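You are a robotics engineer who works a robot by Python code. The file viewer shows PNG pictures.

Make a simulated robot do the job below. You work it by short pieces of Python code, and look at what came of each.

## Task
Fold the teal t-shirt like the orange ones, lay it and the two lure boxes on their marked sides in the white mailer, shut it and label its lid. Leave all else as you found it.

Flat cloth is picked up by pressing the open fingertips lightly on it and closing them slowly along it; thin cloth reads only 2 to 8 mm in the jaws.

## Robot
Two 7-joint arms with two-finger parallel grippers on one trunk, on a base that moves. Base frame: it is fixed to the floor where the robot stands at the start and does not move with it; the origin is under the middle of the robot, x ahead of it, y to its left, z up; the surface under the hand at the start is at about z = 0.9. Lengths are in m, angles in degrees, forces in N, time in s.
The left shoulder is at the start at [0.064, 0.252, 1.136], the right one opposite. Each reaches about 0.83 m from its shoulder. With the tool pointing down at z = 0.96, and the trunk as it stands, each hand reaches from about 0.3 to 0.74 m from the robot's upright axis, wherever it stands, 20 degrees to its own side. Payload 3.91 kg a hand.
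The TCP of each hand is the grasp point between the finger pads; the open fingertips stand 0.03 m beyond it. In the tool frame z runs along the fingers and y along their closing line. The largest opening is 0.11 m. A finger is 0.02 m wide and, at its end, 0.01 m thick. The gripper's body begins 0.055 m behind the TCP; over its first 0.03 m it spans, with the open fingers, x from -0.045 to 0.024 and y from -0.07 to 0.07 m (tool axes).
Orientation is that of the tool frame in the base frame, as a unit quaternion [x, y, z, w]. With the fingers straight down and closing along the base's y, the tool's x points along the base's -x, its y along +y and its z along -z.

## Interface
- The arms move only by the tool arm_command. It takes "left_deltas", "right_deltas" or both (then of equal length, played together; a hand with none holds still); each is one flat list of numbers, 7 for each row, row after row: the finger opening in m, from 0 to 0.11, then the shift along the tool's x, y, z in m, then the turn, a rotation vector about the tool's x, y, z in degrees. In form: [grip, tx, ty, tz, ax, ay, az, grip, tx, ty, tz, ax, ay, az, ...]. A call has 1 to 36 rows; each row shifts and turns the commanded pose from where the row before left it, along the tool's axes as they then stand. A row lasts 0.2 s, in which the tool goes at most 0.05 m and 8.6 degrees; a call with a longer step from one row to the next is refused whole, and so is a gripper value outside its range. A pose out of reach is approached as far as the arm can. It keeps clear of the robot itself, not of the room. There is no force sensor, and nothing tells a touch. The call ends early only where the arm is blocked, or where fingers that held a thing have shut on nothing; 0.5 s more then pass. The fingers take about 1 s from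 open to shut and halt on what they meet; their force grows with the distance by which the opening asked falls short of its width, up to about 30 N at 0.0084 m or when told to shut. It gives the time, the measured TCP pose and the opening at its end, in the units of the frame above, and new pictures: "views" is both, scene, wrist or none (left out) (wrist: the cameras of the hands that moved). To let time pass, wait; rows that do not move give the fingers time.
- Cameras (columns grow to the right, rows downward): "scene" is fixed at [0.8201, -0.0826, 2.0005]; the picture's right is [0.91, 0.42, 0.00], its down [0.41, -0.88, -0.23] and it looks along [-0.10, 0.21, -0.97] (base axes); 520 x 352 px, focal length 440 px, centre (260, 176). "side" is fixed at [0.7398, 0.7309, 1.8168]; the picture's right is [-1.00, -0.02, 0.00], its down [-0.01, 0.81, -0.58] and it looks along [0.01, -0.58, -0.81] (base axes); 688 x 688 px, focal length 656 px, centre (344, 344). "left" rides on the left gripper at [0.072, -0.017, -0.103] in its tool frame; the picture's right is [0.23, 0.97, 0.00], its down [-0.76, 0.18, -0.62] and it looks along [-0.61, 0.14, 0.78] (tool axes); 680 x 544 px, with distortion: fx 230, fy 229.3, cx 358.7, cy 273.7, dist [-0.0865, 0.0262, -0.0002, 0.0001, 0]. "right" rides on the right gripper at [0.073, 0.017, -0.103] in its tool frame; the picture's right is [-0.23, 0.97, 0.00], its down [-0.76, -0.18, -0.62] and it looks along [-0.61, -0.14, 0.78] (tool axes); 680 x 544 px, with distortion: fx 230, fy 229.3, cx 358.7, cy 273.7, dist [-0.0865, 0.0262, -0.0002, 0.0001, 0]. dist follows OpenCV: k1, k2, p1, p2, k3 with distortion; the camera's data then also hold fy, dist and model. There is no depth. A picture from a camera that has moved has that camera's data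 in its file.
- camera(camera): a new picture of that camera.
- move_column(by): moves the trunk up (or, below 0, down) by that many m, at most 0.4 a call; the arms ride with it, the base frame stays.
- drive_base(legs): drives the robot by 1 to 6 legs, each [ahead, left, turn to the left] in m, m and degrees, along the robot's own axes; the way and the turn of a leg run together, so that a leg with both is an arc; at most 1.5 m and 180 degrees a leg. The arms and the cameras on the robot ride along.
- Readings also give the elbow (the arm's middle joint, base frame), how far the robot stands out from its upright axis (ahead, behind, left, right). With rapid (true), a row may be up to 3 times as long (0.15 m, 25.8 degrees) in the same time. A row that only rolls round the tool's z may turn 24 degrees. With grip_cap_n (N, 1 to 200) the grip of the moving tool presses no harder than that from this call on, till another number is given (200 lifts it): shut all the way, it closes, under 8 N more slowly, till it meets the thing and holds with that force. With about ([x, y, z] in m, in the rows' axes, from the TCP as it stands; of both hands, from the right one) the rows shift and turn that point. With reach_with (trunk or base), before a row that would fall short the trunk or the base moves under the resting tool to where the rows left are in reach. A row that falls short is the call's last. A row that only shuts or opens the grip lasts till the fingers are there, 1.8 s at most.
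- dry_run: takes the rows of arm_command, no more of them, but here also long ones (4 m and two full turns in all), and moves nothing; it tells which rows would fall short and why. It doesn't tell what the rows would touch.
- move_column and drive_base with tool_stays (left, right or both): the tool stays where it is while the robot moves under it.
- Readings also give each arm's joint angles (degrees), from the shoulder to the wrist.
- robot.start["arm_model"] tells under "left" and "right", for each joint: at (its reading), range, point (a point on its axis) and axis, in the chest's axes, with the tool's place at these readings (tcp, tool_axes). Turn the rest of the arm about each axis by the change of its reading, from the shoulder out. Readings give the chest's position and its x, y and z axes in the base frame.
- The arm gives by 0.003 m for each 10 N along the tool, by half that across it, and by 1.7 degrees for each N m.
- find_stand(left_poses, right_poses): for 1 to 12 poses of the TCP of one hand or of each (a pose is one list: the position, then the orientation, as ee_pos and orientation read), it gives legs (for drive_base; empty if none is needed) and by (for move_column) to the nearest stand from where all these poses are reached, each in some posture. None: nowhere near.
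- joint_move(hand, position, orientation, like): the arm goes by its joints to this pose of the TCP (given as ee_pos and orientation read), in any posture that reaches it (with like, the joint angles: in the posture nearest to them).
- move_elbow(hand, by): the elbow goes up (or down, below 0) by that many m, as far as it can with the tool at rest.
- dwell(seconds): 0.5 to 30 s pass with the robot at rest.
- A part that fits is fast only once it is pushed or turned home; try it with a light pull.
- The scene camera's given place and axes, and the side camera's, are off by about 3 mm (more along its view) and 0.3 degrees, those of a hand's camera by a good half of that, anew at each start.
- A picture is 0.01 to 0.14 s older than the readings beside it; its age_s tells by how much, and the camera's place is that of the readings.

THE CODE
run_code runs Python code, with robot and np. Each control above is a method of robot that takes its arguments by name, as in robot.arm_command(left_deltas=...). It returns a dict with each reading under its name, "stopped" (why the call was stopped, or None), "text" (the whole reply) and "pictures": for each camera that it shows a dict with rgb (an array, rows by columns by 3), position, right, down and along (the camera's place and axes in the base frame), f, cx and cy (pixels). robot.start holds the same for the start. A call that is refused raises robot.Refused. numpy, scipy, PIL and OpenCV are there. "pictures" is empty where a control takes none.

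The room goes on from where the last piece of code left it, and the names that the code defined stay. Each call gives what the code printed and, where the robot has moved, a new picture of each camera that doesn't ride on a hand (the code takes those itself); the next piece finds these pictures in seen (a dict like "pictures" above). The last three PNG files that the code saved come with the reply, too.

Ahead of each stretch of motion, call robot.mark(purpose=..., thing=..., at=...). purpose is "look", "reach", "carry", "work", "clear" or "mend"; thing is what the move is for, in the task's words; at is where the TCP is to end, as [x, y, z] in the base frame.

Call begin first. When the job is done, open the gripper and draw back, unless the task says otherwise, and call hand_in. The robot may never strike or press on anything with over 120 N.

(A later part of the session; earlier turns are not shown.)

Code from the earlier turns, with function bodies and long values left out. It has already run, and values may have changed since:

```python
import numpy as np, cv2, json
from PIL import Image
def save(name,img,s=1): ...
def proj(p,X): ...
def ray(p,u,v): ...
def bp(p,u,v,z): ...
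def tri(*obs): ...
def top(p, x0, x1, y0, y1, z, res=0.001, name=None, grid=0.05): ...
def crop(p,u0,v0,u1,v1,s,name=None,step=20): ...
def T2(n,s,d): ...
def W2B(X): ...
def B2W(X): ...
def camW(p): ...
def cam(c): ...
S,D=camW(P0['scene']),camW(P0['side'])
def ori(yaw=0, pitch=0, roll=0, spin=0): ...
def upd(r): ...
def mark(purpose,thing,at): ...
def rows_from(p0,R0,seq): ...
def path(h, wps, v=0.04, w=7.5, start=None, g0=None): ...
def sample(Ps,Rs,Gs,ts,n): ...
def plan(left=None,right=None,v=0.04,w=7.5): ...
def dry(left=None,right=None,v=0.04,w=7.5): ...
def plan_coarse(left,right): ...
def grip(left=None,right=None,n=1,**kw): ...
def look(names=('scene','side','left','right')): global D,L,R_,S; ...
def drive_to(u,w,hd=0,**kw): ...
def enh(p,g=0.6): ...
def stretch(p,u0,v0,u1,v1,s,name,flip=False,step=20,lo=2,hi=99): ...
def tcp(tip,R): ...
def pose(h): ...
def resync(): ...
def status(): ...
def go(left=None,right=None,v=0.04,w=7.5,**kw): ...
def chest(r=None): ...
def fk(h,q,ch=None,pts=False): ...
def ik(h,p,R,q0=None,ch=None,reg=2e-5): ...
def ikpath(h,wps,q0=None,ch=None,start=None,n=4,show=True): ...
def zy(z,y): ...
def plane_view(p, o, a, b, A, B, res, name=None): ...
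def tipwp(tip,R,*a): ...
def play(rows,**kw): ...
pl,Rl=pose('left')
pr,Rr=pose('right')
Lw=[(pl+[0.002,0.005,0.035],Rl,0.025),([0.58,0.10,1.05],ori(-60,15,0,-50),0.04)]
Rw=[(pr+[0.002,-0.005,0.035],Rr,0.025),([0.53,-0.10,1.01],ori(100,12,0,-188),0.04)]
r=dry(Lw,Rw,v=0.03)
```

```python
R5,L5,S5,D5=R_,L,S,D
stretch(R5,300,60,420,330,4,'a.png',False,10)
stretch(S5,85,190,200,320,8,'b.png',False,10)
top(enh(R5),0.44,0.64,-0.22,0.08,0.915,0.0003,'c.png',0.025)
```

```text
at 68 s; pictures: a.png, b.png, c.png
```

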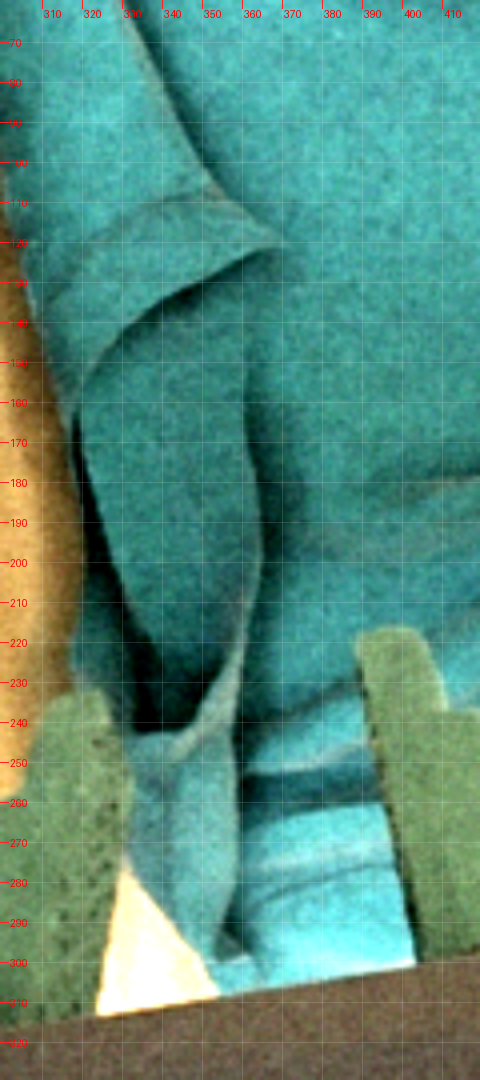

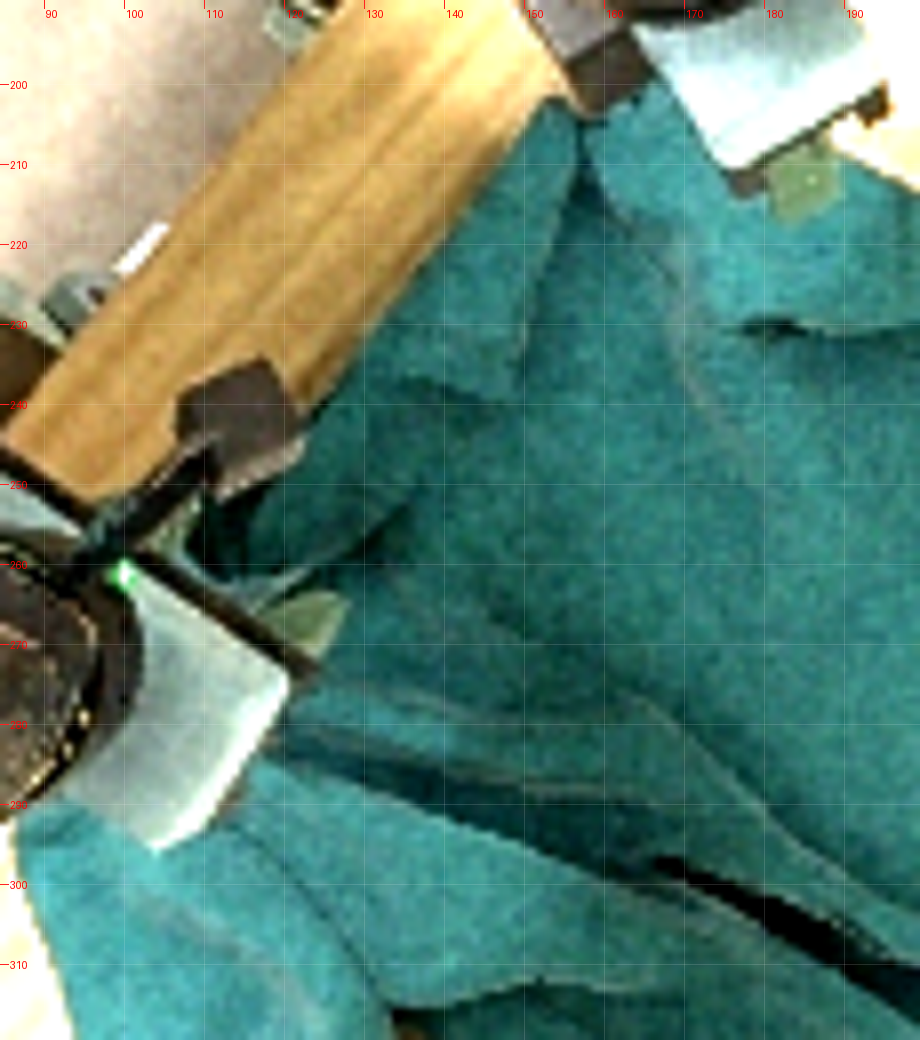

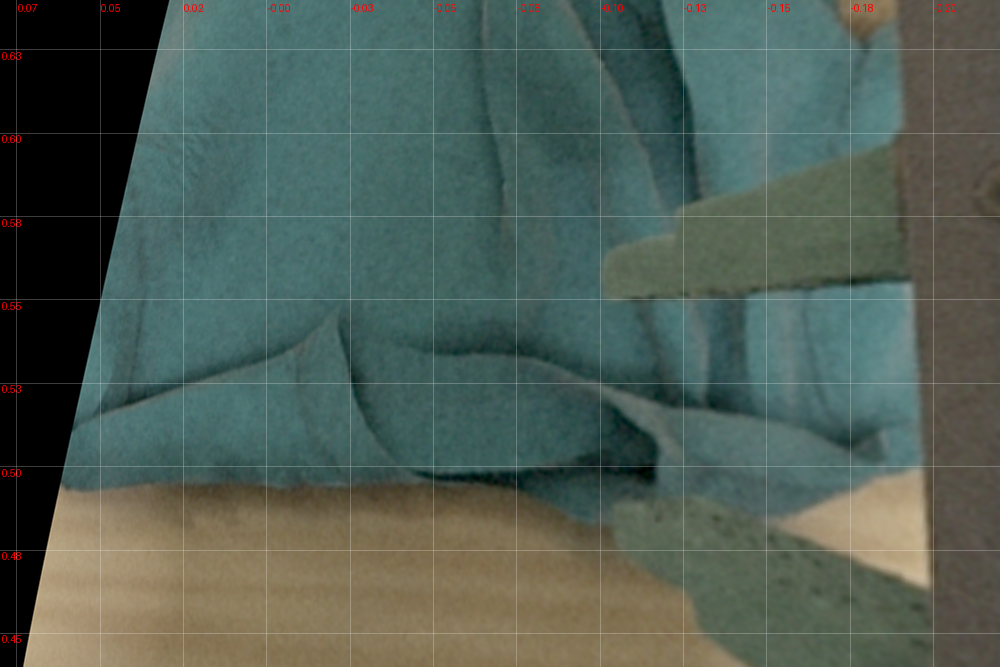

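```python
Rr=ori(-90,0)
g=tcp([0.527,-0.058,0.911],Rr)
mark('reach','teal t-shirt collar',g)
go(right=[(g+[0,0,0.03],Rr,0.036),(g,Rr,0.036,0.02)]); 
look(['right']); save('a.png',enh(R_)['rgb'][:340][::-1,::-1],2)
grip(right=0,n=2); status()
look(['right']); save('b.png',enh(R_)['rgb'][:340][::-1,::-1],2)
```

```text
left [0.5797 0.0994 1.0492] err [-0.3 -0.6 -0.8] 0.6deg z [ 0.13 -0.21 -0.97] y [ 0.93 -0.32  0.2 ] grip 0.0405 q [127.2, 50.0, -81.9, 130.4, 99.7, -84.3, -28.0] elb [0.48 0.44 1.18]
right [ 0.5266 -0.0573  0.9411] err [-0.4  0.7  0.1] 0.4deg z [ 0.01 -0.   -1.  ] y [1.   0.   0.01] grip 0.0018 q [126.3, 14.3, -99.6, 120.9, -86.0, 79.3, 15.2] elb [ 0.58 -0.36  1.19]
t 70.5 base [ 0.186 -0.05 ] -0.1 chest [ 0.233 -0.05   1.146] [-0.4, 0.115] stopped: None
at 71 s; pictures: scene, side, a.png, b.png
```

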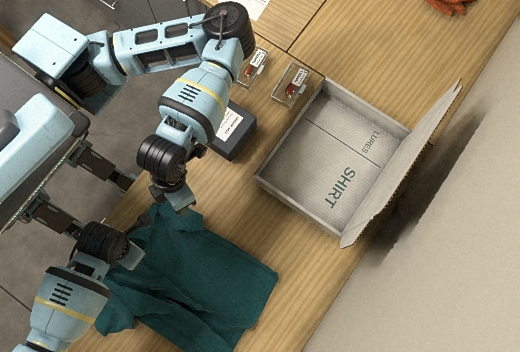

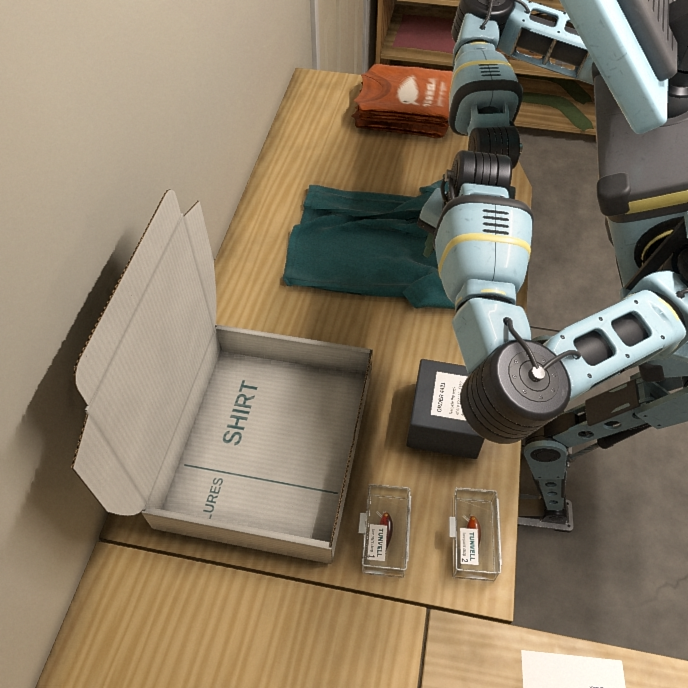

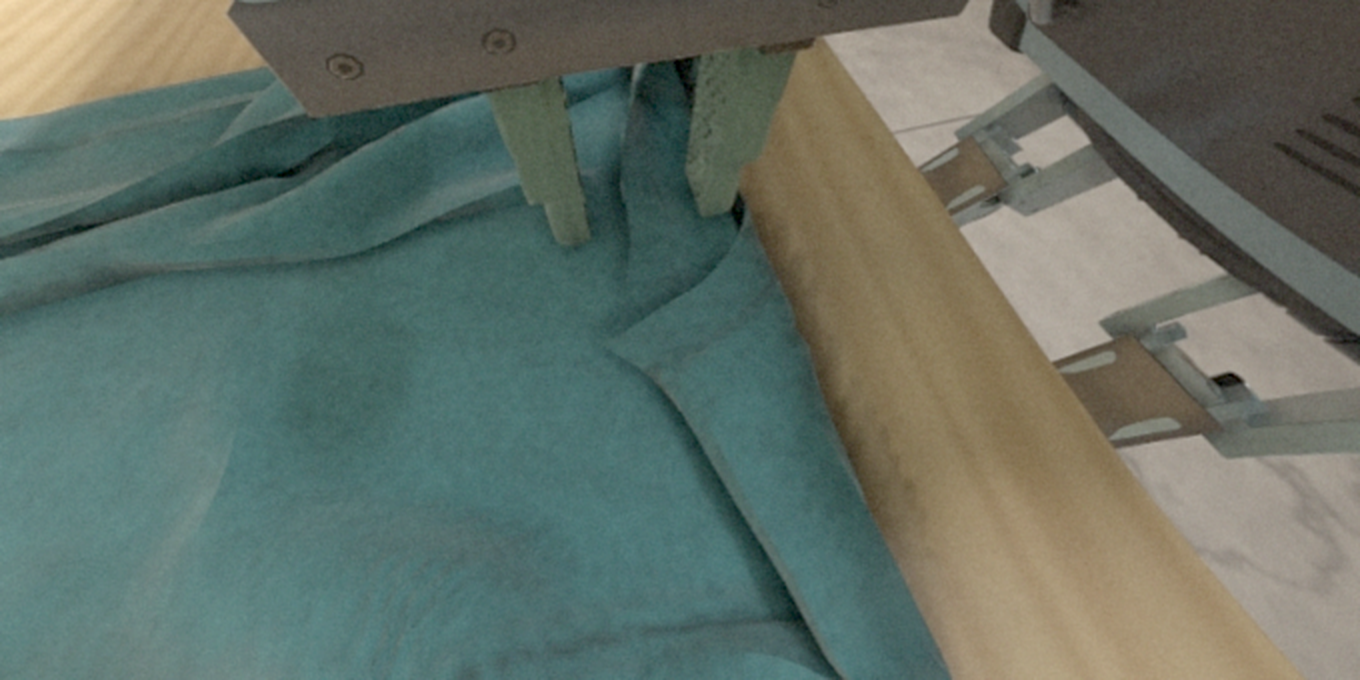

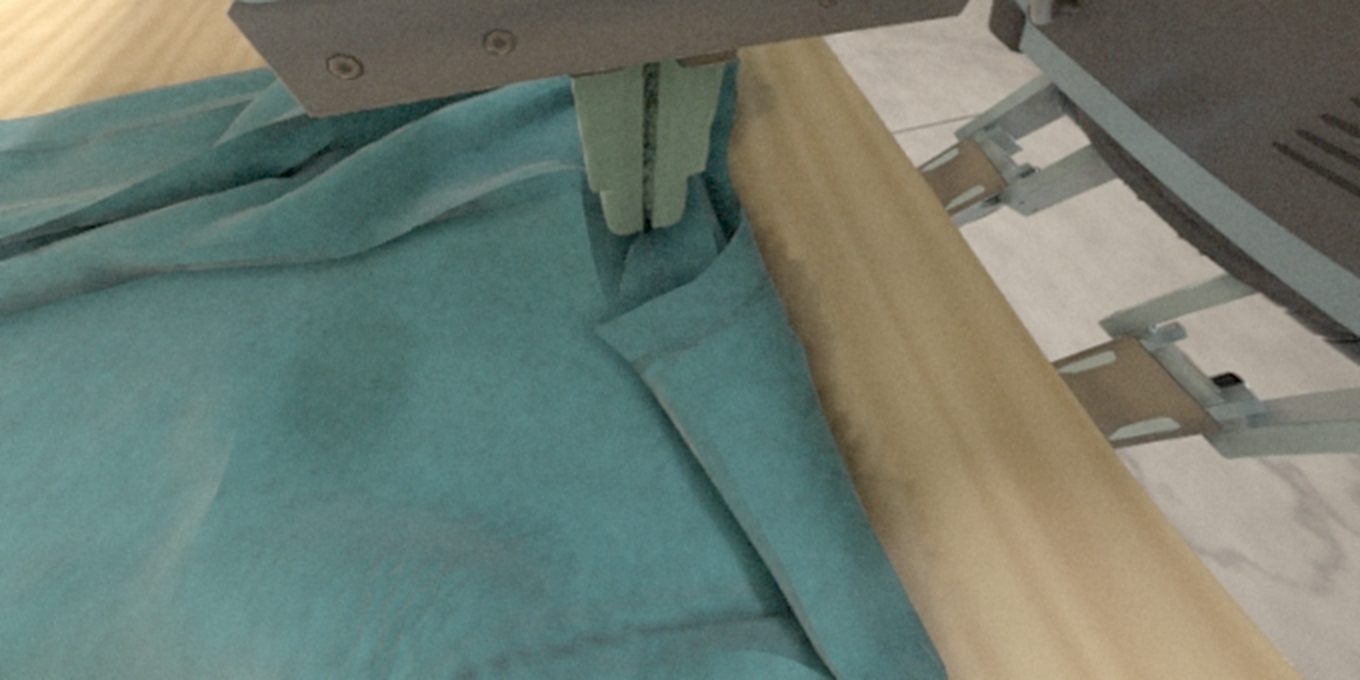

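```python
Rw=[tipwp([0.515,-0.058,0.94],Rr),tipwp([0.485,-0.06,0.938],ori(-90,0,5)),tipwp([0.462,-0.06,0.916],ori(-90,0,8))]
print(ori(-90,0,8)[:,2])
r=dry(None,Rw,v=0.02)
if 'every row' in r['text']:
    mark('work','teal t-shirt collar',Rw[-1][0])
    go(None,Rw,v=0.02); status()
    look(); save('b.png',enh(R_)['rgb'][:340][::-1,::-1],2)
    top(enh(S),0.38,1.0,-0.35,0.3,0.905,0.0007,'a.png')
```

```text
[ 1.39173101e-01  3.09026362e-17 -9.90268069e-01]
5 rows: every row is in reach
left [0.5797 0.0994 1.0493] err [-0.3 -0.6 -0.7] 0.6deg z [ 0.13 -0.21 -0.97] y [ 0.93 -0.32  0.2 ] grip 0.0405 q [127.3, 49.9, -81.9, 130.4, 99.8, -84.4, -28.0] elb [0.48 0.44 1.18]
right [ 0.4578 -0.0606  0.9456] err [-0.  -0.6 -0.1] 0.1deg z [ 0.14 -0.   -0.99] y [0.99 0.   0.14] grip 0.0018 q [130.8, 8.3, -99.9, 134.8, -92.0, 79.3, 35.8] elb [ 0.58 -0.32  1.21]
t 72.0 base [ 0.186 -0.05 ] -0.1 chest [ 0.233 -0.05   1.146] [-0.4, 0.115] stopped: None
at 72 s; pictures: scene, side, b.png, a.png
```

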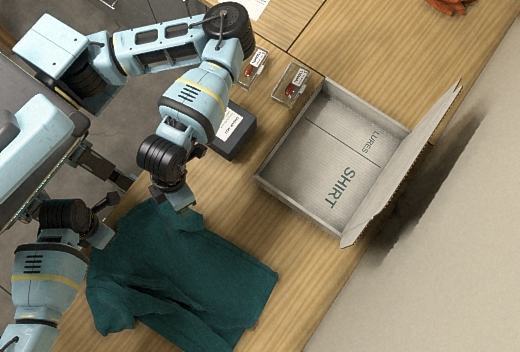

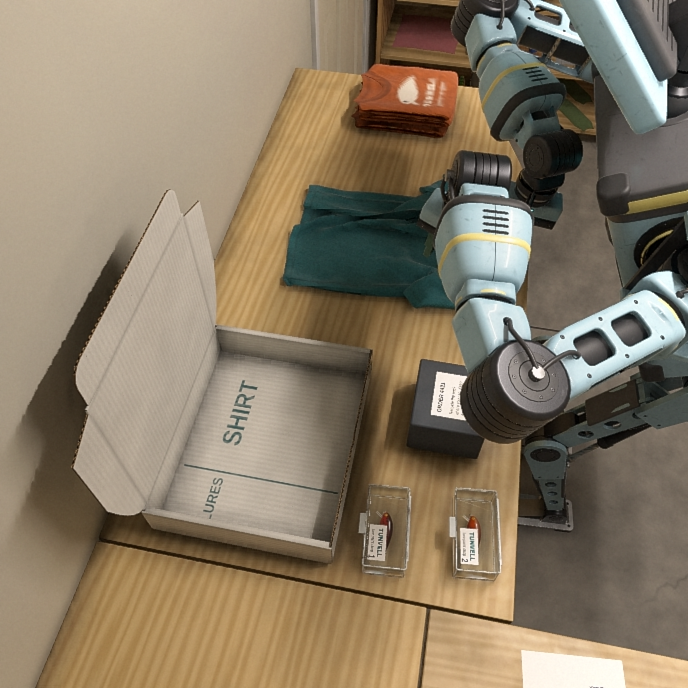

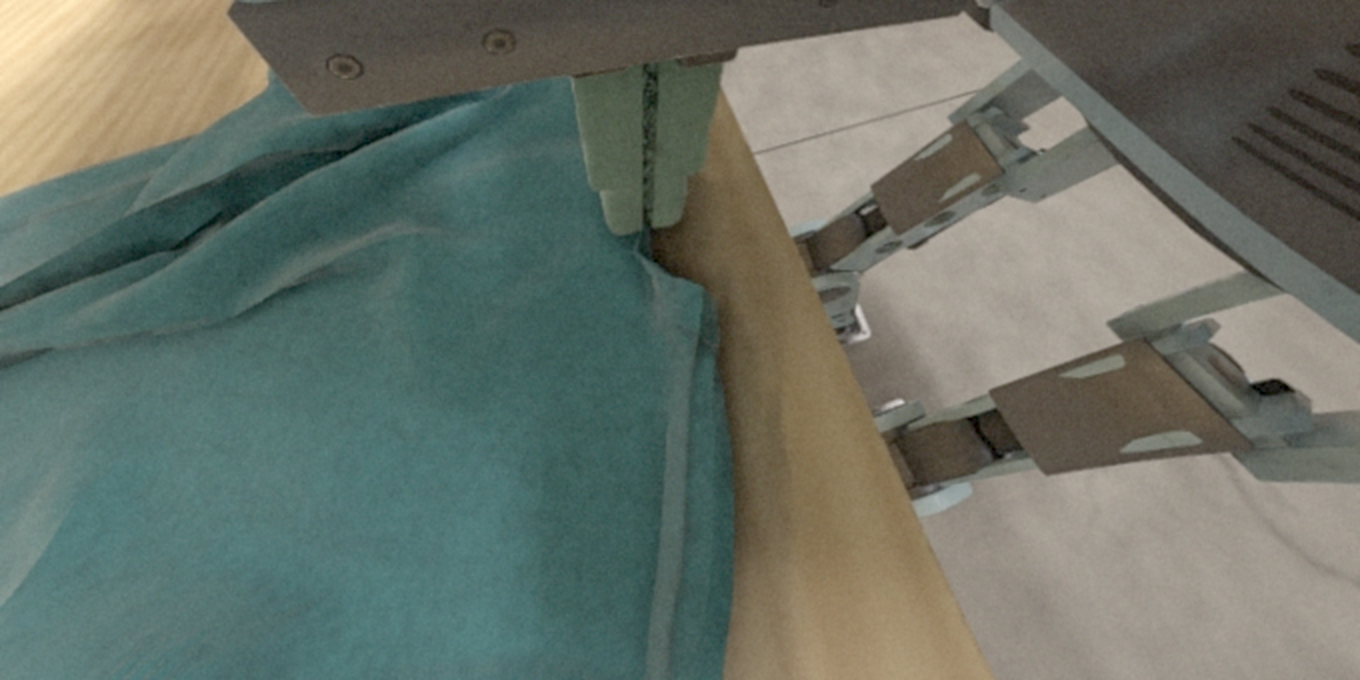

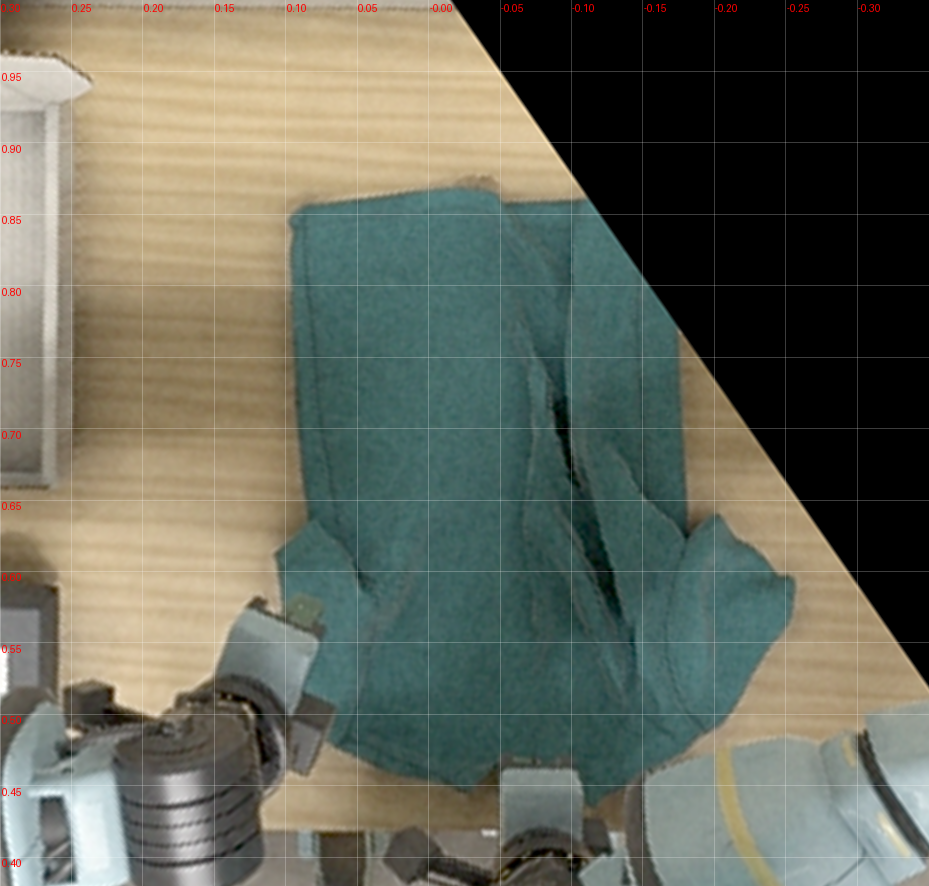

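```python
def segd(a,b,c,d):
    s=np.linspace(0,1,15)[:,None]; A=a+s*(b-a); C=c+s*(d-c); return np.linalg.norm(A[:,None]-C[None],axis=2).min()
def caps(h,q,ch=None):
    p,R,Pt=fk(h,q,ch,True)
    return [(Pt[1],Pt[3],0.055),(Pt[3],Pt[5],0.06),(Pt[5],p-0.09*R[:,2],0.05),(p-0.085*R[:,2]-0.06*R[:,1],p-0.085*R[:,2]+0.06*R[:,1],0.04),(p+R@[0.072,0,-0.103],p+R@[0.05,0,-0.13],0.025),(p-0.05*R[:,2],p+0.025*R[:,2],0.015)]
def clear(ql,qr,ch=None):
    return min(segd(a,b,c,d)-r1-r2 for a,b,r1 in caps('left',ql,ch) for c,d,r2 in caps('right',qr,ch))
def both(Lw,Rw,ch=None,ql=None,qr=None,sl=None,sr=None):
    sl=sl or pose('left'); sr=sr or pose('right')
    for a,b in zip(Lw,Rw):
        ql=ikpath('left',[a],ql,ch,sl); qr=ikpath('right',[b],qr,ch,sr); sl=a[:2]; sr=b[:2]; print('   clearance %.3f'%clear(ql,qr,ch))
    return ql,qr
Hl=ori(0,30)
Lw=[tipwp([0.845,-0.155,0.99],Hl),tipwp([0.845,-0.155,0.905],Hl),tipwp([0.845,-0.195,0.915],ori(-10,30,-8)),tipwp([0.845,-0.15,0.96],ori(-10,30,-10)),tipwp([0.845,-0.09,0.915],ori(-10,25,-20))]
Rw=[tipwp([0.605,-0.235,0.99],ori(40,0)),tipwp([0.605,-0.235,0.905],ori(45,0)),tipwp([0.575,-0.275,0.915],ori(20,0)),tipwp([0.575,-0.15,1.02],ori(0,0)),tipwp([0.575,-0.025,0.92],ori(-15,0))]
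both(Lw,Rw)
```

```text
left [ 0.83  -0.155  1.016] [122. -11. -90.  52.  68. -79.  65.] err 0.000 0.0 elb [0.57 0.11 1.17]
right [ 0.605 -0.235  1.02 ] [ 136.   46.  -99.  121.  -76.   88. -146.] err 0.000 0.0 elb [ 0.49 -0.52  1.22]
   clearance 0.035
left [ 0.83  -0.155  0.931] [114. -11. -95.  52.  63. -73.  69.] err 0.000 0.0 elb [0.57 0.11 1.12]
right [ 0.605 -0.235  0.935] [ 128.   46. -105.  122.  -87.   80. -150.] err 0.000 0.0 elb [ 0.5  -0.52  1.18]
   clearance 0.035
left [ 0.831 -0.188  0.941] [114. -10. -92.  51.  69. -63.  55.] err 0.000 0.0 elb [0.57 0.11 1.12]
right [ 0.575 -0.275  0.945] [ 130.   55. -105.  130.  -87.   82. -126.] err 0.000 0.0 elb [ 0.46 -0.56  1.18]
   clearance 0.094
left [ 0.831 -0.142  0.986] [118.  -0. -90.  64.  72. -65.  56.] err 0.000 0.0 elb [0.58 0.17 1.14]
right [ 0.575 -0.15   1.05 ] [139.  32. -95. 120. -70.  87. -94.] err 0.000 0.0 elb [ 0.53 -0.45  1.25]
   clearance 0.044
left [ 0.835 -0.078  0.941] [113.  12. -90.  70.  82. -57.  45.] err 0.000 0.0 elb [0.58 0.24 1.11]
right [ 0.575 -0.025  0.95 ] [ 129.    9. -101.  108.  -81.   78.  -69.] err 0.000 0.0 elb [ 0.58 -0.33  1.2 ]
   clearance 0.042
at 72 s; pictures: none, as the robot has not moved
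```

```python
pr,Rr=pose('right')
Lw=[([0.62,0.08,1.05],ori(-50,17,0,-40),0.04),tipwp([0.845,-0.155,0.985],Hl,0.036)]
Rw=[(pr+[0.004,0,0.04],Rr,0.025),tipwp([0.607,-0.235,0.98],ori(45,0),0.036)]
r=dry(Lw,Rw,v=0.035)
if 'every row' in r['text']:
    mark('clear','teal t-shirt collar',pr+[0,0,0.04])
    grip(right=0.02)
    mark('reach','teal t-shirt',Rw[-1][0])
    go(Lw,Rw,v=0.035); status()
    look(); R6,L6=R_,L
    top(enh(R_),0.45,0.72,-0.33,-0.05,0.91,0.0003,'a.png',0.025)
    top(enh(L),0.68,0.92,-0.27,0.03,0.907,0.0003,'b.png',0.025)
    save('c.png',enh(L)['rgb'][:340][::-1,::-1],2)
```

```text
21 rows: every row is in reach
left [ 0.8306 -0.1553  1.0096] err [ 0.6 -0.3 -1.4] 0.2deg z [ 0.5   0.   -0.87] y [0. 1. 0.] grip 0.0374 q [121.8, -11.8, -91.5, 51.1, 68.2, -78.1, 65.6] elb [0.57 0.1  1.16]
right [ 0.6073 -0.2338  1.0105] err [0.3 1.2 0.5] 0.3deg z [ 0. -0. -1.] y [-0.71  0.71 -0.  ] grip 0.0358 q [125.4, 46.0, -88.4, 120.8, -80.9, 93.9, -150.1] elb [ 0.5  -0.52  1.18]
t 77.6 base [ 0.186 -0.05 ] -0.1 chest [ 0.233 -0.05   1.146] [-0.4, 0.115] stopped: None
at 78 s; pictures: scene, side, a.png, b.png, c.png
```

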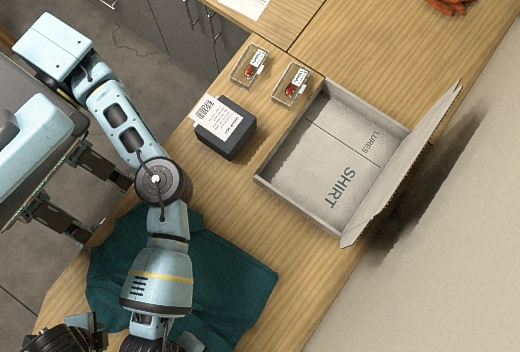

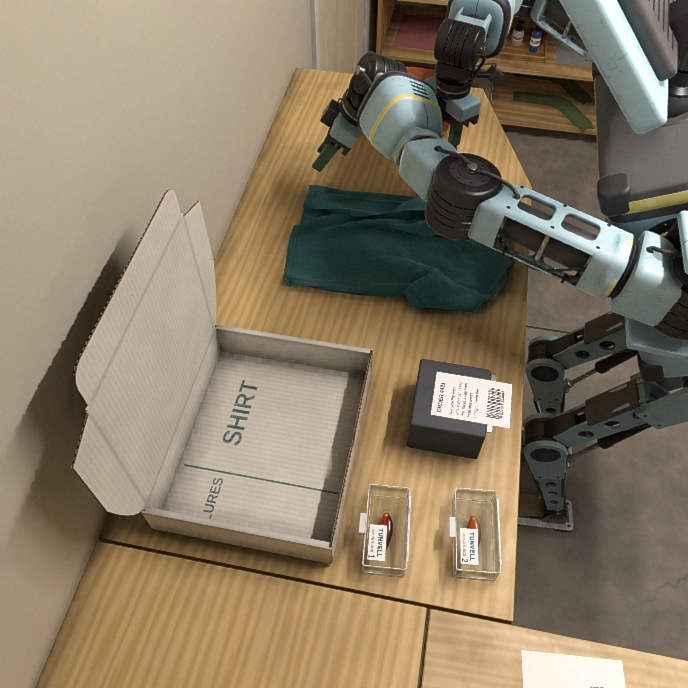

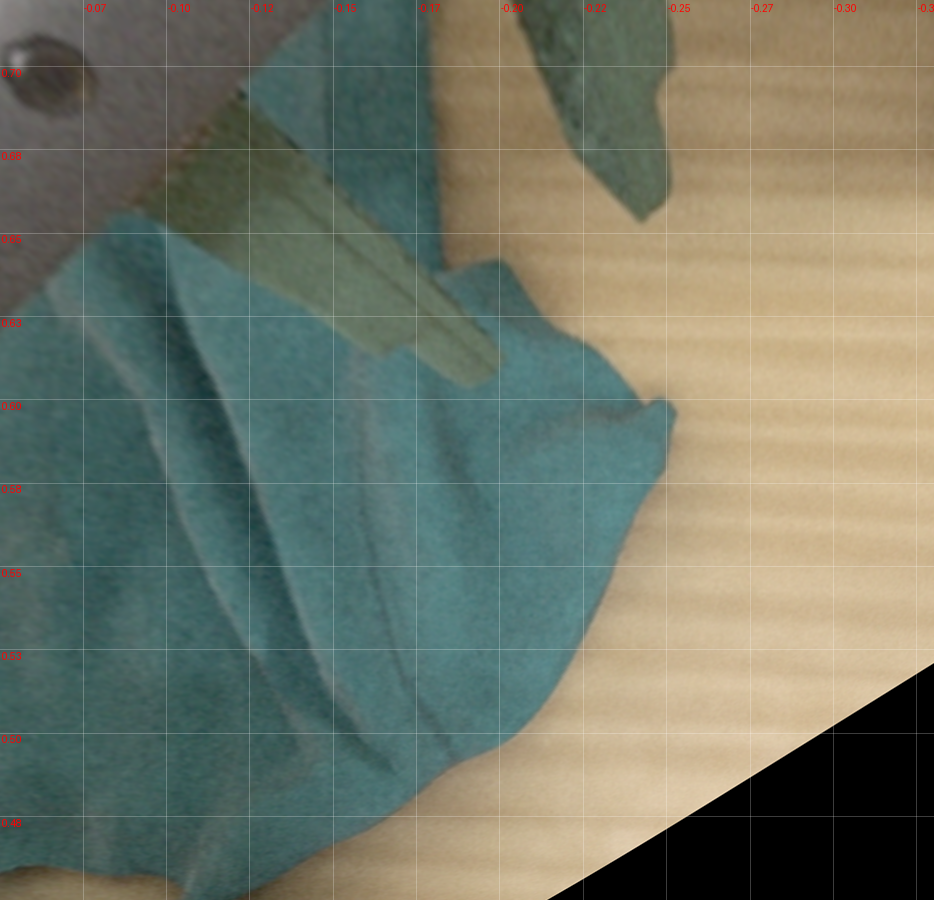

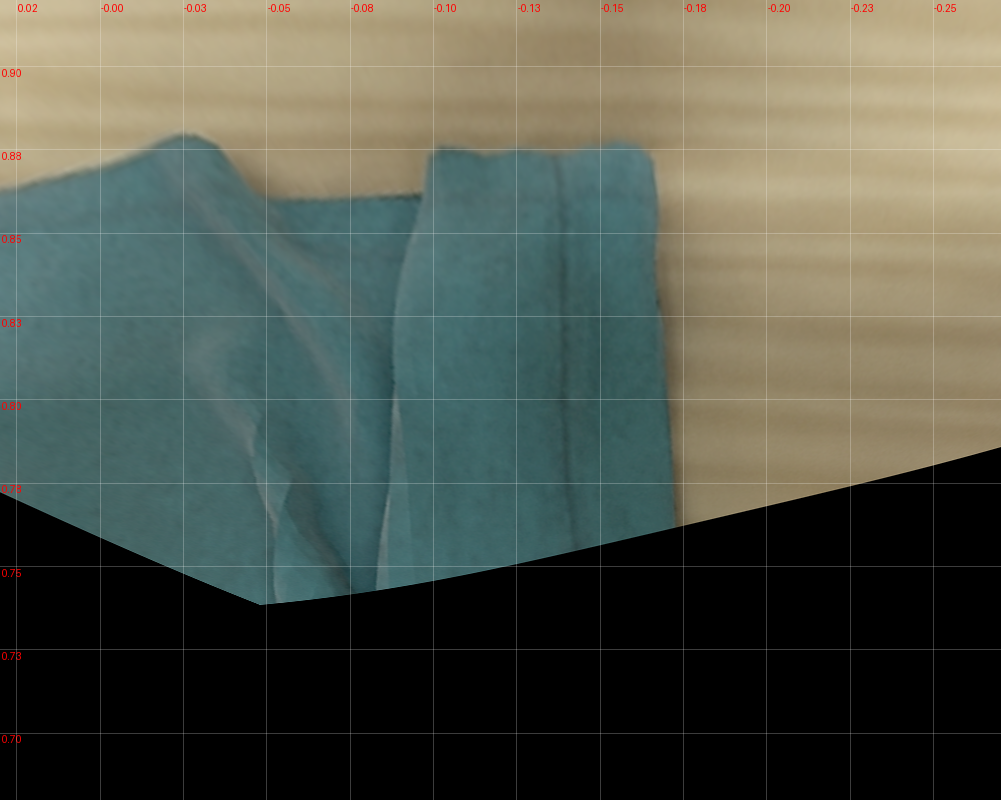

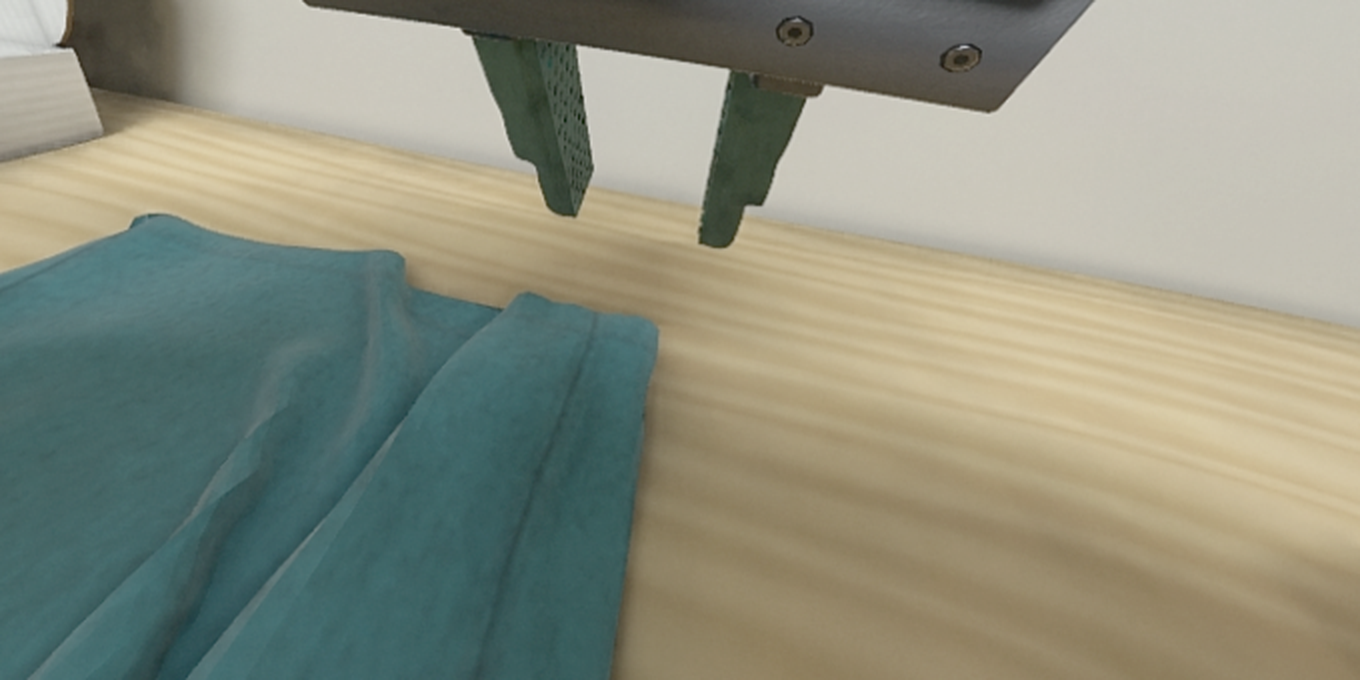

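```python
Hl=ori(0,20); Hr=ori(45,0)
Lw=[tipwp([0.845,-0.110,0.945],Hl,0.034),tipwp([0.845,-0.110,0.913],Hl,0.034,0.02)]
Rw=[tipwp([0.604,-0.229,0.935],Hr,0.042),tipwp([0.604,-0.229,0.903],Hr,0.042,0.02)]
r=dry(Lw,Rw,v=0.03)
if 'every row' in r['text']:
    mark('reach','teal t-shirt',Rw[-1][0])
    go(Lw,Rw,v=0.03); status()
    look(['left','right'])
    Image.fromarray(np.vstack([enh(L)['rgb'][100:340,170:550][::-1,::-1],enh(R_)['rgb'][100:340,170:550][::-1,::-1]])).resize((950,1200)).save('a.png')
    grip(left=0,right=0,n=2); status()
    look(['left','right'])
    Image.fromarray(np.vstack([enh(L)['rgb'][100:340,170:550][::-1,::-1],enh(R_)['rgb'][100:340,170:550][::-1,::-1]])).resize((950,1200)).save('b.png')
```

```text
4 rows: every row is in reach
left [ 0.8353 -0.11    0.9402] err [ 0.6 -0.  -1. ] 0.4deg z [ 0.35  0.   -0.94] y [-0.  1.  0.] grip 0.0346 q [114.6, -6.8, -90.0, 50.2, 70.9, -78.2, 59.0] elb [0.58 0.13 1.12]
right [ 0.6042 -0.2282  0.933 ] err [ 0.2  0.8 -0. ] 0.3deg z [ 0. -0. -1.] y [-0.71  0.71 -0.  ] grip 0.0418 q [116.9, 45.6, -92.8, 122.4, -91.5, 87.7, -148.4] elb [ 0.5  -0.52  1.14]
t 78.9 base [ 0.186 -0.05 ] -0.1 chest [ 0.233 -0.05   1.146] [-0.4, 0.115] stopped: None
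left [ 0.8351 -0.1102  0.9399] err [ 0.4 -0.2 -1.3] 0.6deg z [ 0.34  0.01 -0.94] y [0.   1.   0.01] grip 0.0022 q [114.7, -7.2, -90.0, 49.5, 71.0, -78.6, 58.6] elb [0.58 0.13 1.13]
right [ 0.604  -0.2282  0.9333] err [-0.   0.8  0.3] 0.3deg z [ 0. -0. -1.] y [-0.71  0.71 -0.  ] grip 0.0026 q [116.9, 45.6, -92.8, 122.5, -91.5, 87.8, -148.3] elb [ 0.5  -0.52  1.14]
t 89.0 base [ 0.186 -0.05 ] -0.1 chest [ 0.233 -0.05   1.146] [-0.4, 0.115] stopped: None
at 89 s; pictures: scene, side, a.png, b.png
```

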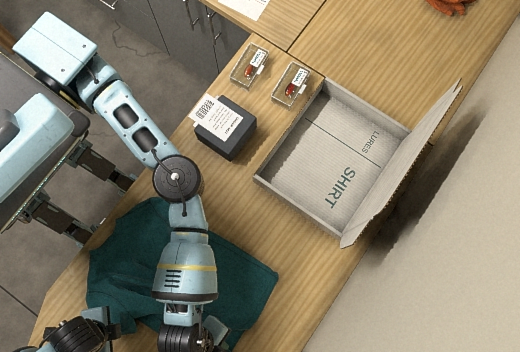

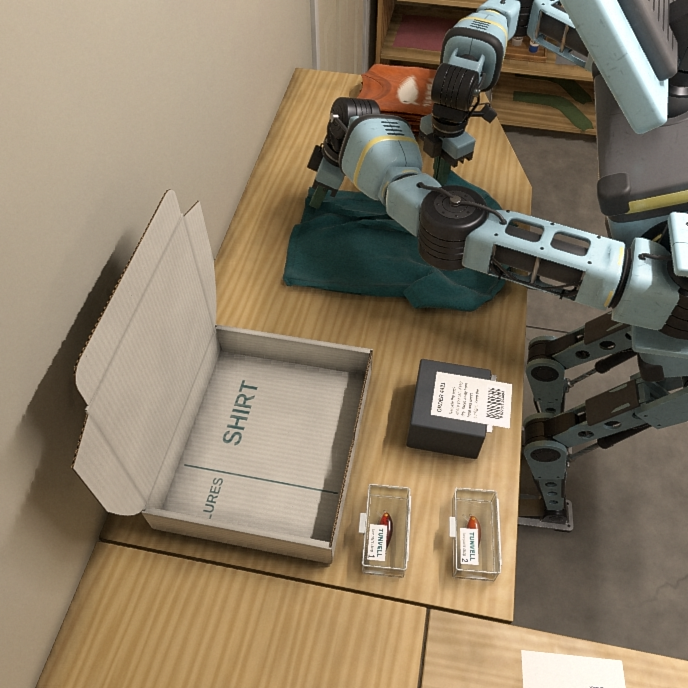

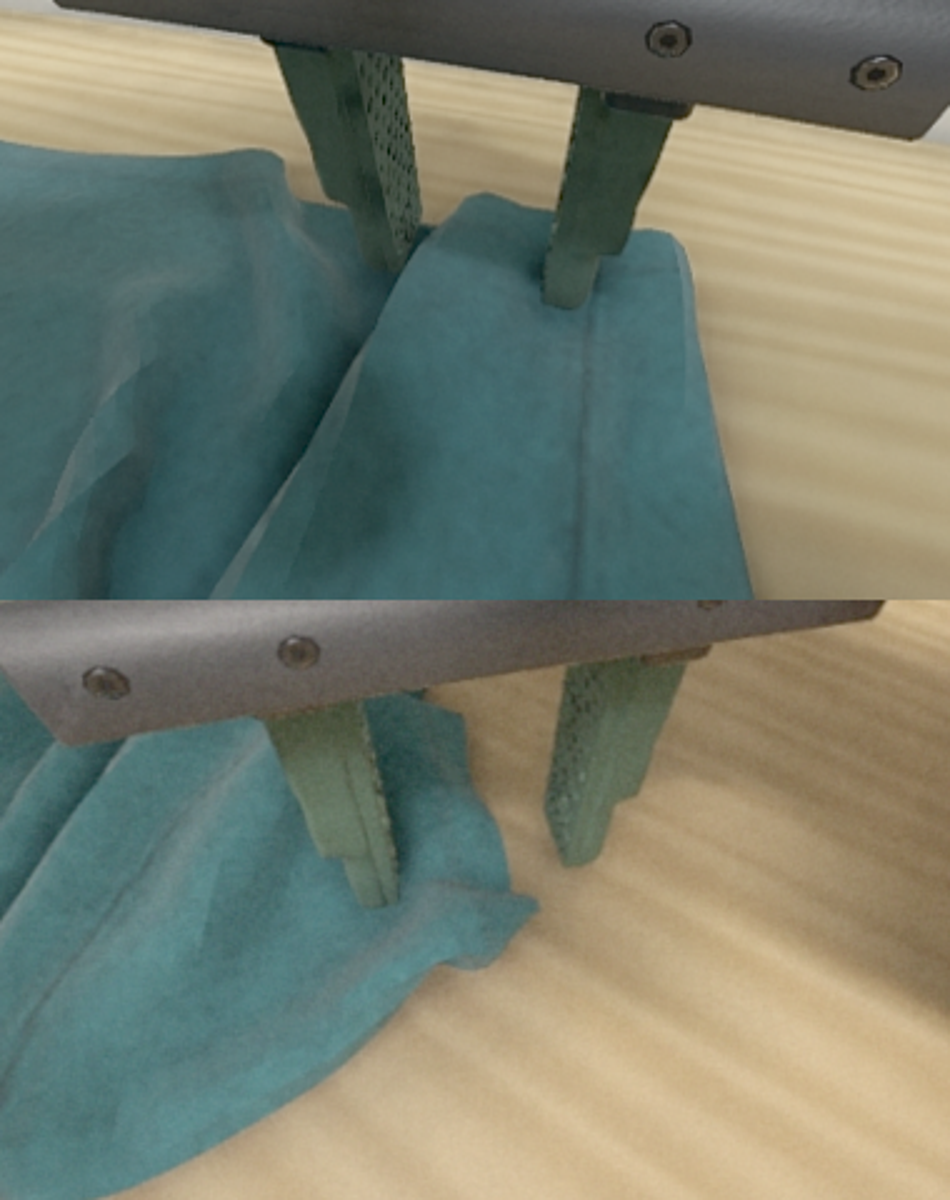

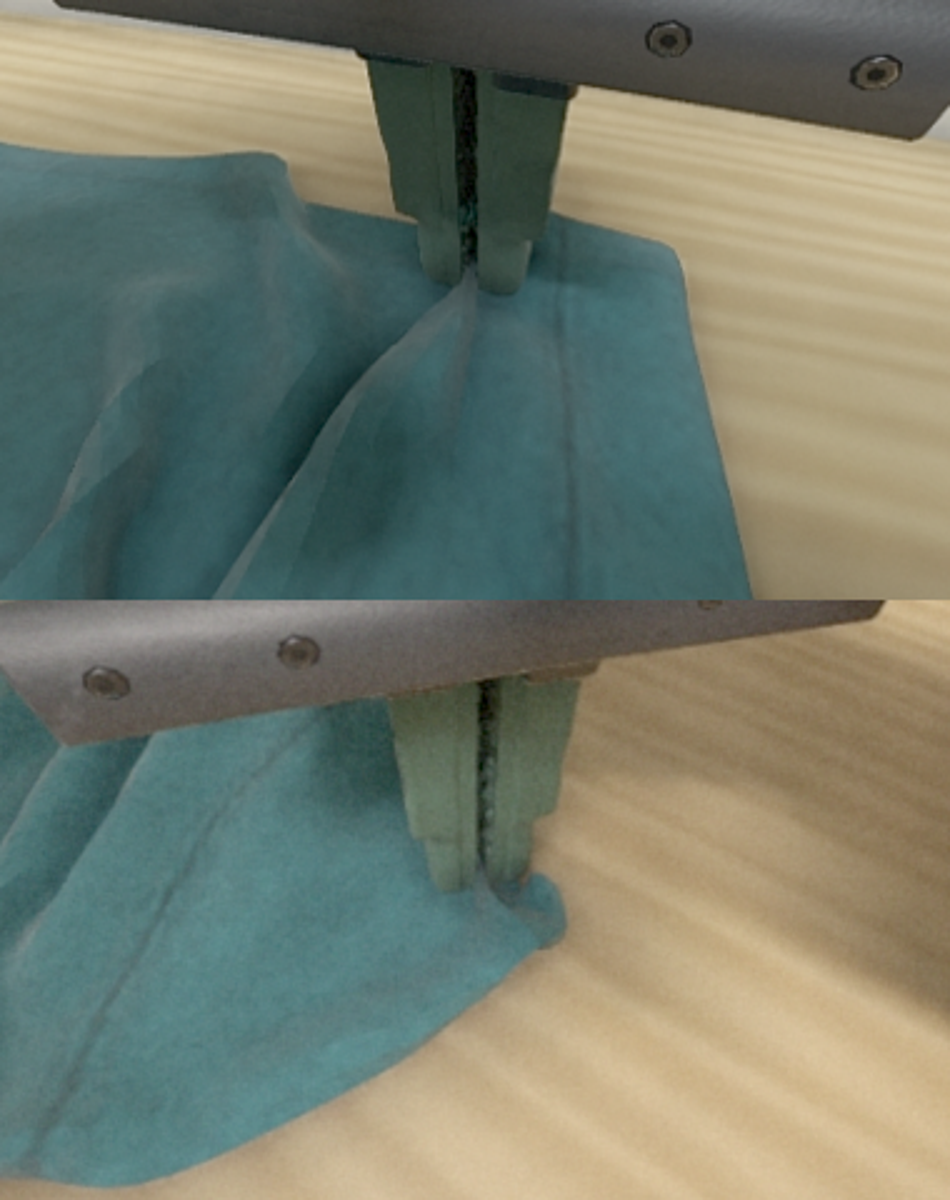

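```python
Lw=[tipwp([0.847,-0.122,0.935],Hl),tipwp([0.85,-0.125,0.96],Hl),tipwp([0.85,-0.105,0.962],Hl),tipwp([0.85,-0.078,0.945],Hl),tipwp([0.85,-0.064,0.922],Hl)]
Rw=[tipwp([0.585,-0.248,0.93],ori(35,0)),tipwp([0.572,-0.215,0.98],ori(22,0)),tipwp([0.57,-0.15,0.998],ori(5,0)),tipwp([0.572,-0.088,0.972],ori(-8,0,-4)),tipwp([0.575,-0.058,0.93],ori(-15,0,-8))]
r=dry(Lw,Rw,v=0.025)
if 'every row' in r['text']:
    mark('work','teal t-shirt',Rw[-1][0])
    go(Lw,Rw,v=0.025); status()
    look()
    top(enh(D),0.38,1.0,-0.35,0.3,0.91,0.0007,'a.png')
    save('b.png',enh(R_)['rgb'][:340][::-1,::-1],2);save('c.png',enh(L)['rgb'][:340][::-1,::-1],2)
```

```text
12 rows: every row is in reach
left [ 0.8403 -0.0643  0.9492] err [ 0.6 -0.3 -1. ] 0.5deg z [ 0.34  0.01 -0.94] y [0.   1.   0.01] grip 0.0022 q [116.0, 1.2, -90.2, 58.6, 72.0, -79.2, 59.1] elb [0.59 0.18 1.13]
right [ 0.5762 -0.0531  0.96  ] err [0.1 0.9 0.3] 0.5deg z [-0.03 -0.14 -0.99] y [ 0.25  0.96 -0.14] grip 0.0026 q [125.6, 10.3, -96.8, 106.5, -80.5, 90.4, -70.6] elb [ 0.58 -0.33  1.18]
t 91.9 base [ 0.186 -0.05 ] -0.1 chest [ 0.233 -0.05   1.145] [-0.4, 0.115] stopped: None
at 92 s; pictures: scene, side, a.png, b.png, c.png
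```

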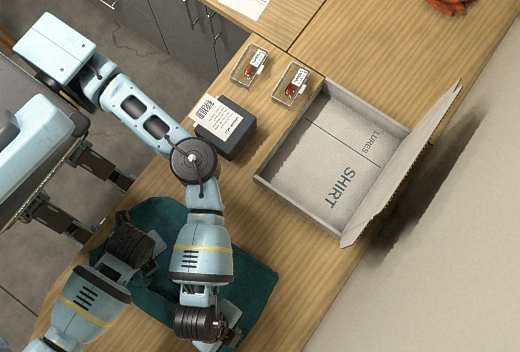

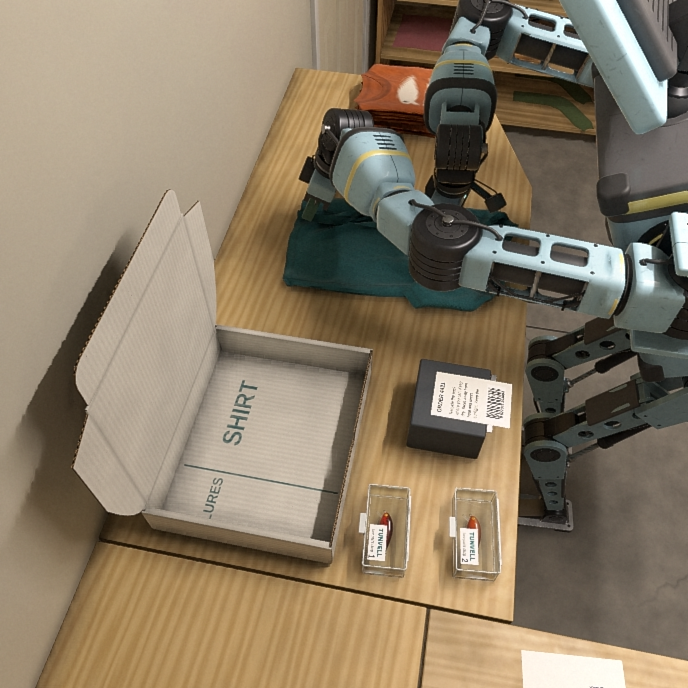

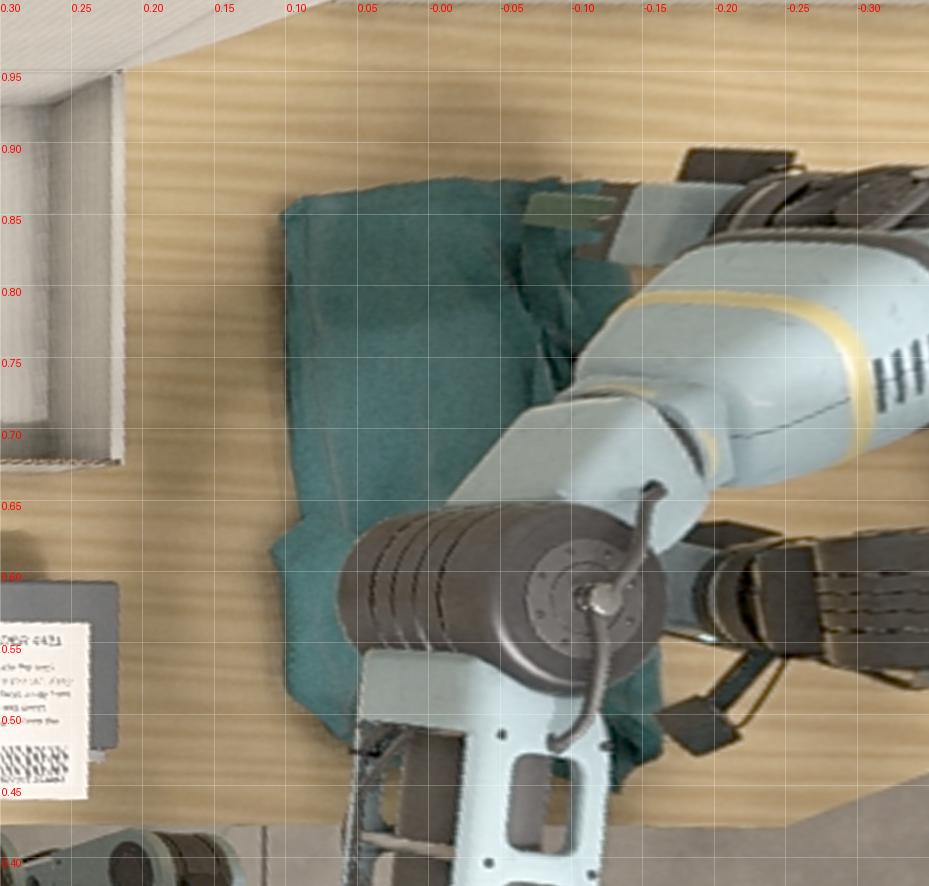

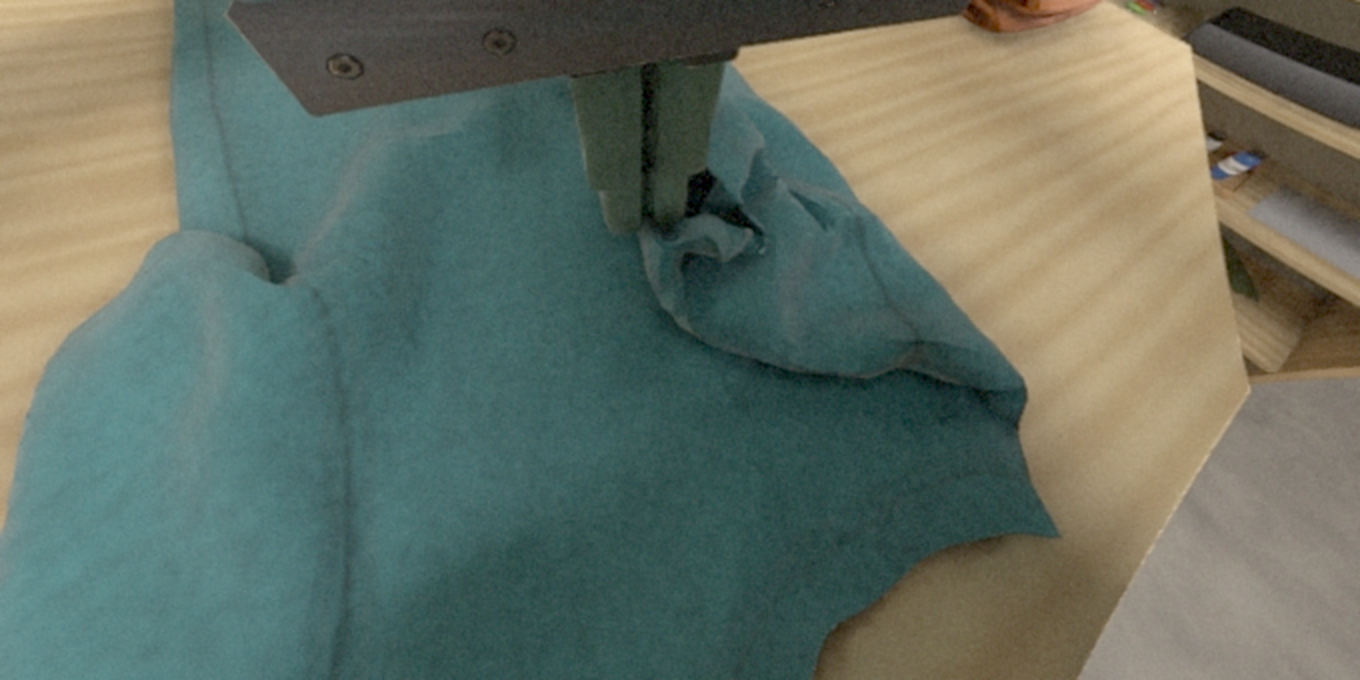

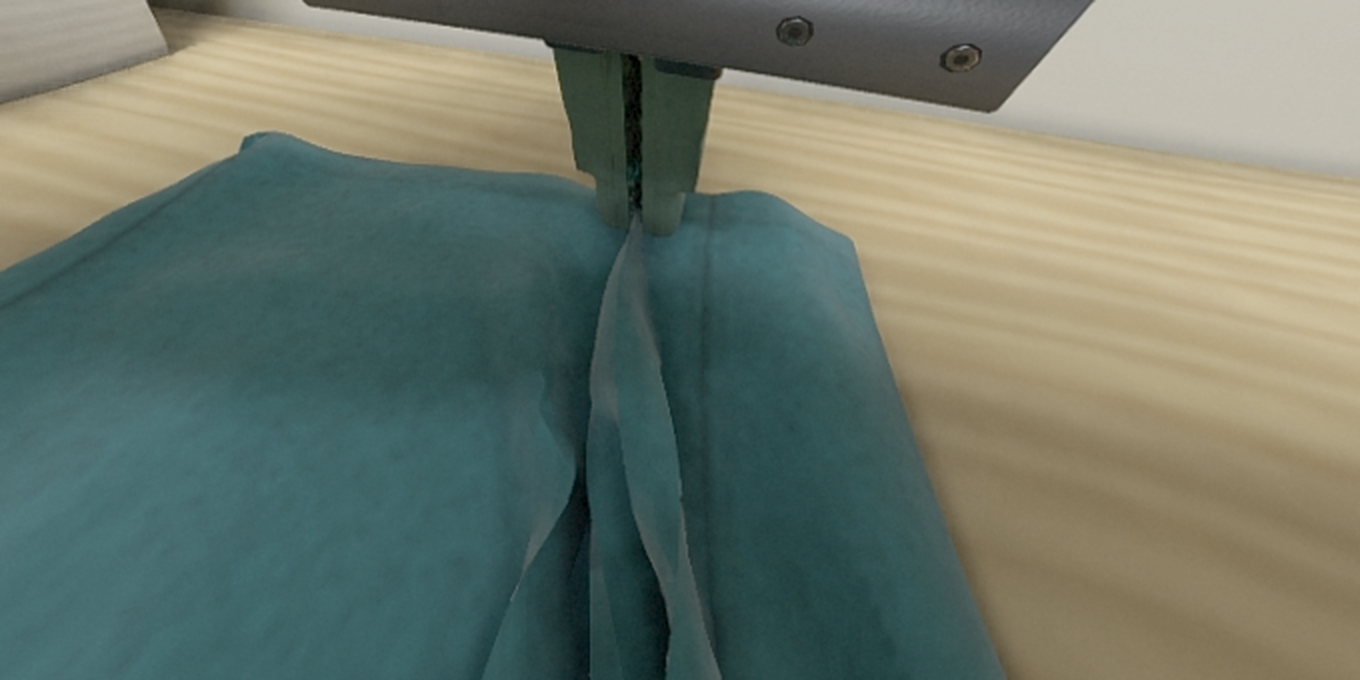

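```python
top(enh(R_),0.42,0.72,-0.22,0.14,0.91,0.0004,'a.png',0.025)
top(enh(L),0.70,0.92,-0.22,0.14,0.91,0.0004,'b.png',0.025)
top(enh(S),0.38,1.0,-0.35,0.3,0.91,0.0007,'c.png')
```

```text
at 92 s; pictures: a.png, b.png, c.png
```

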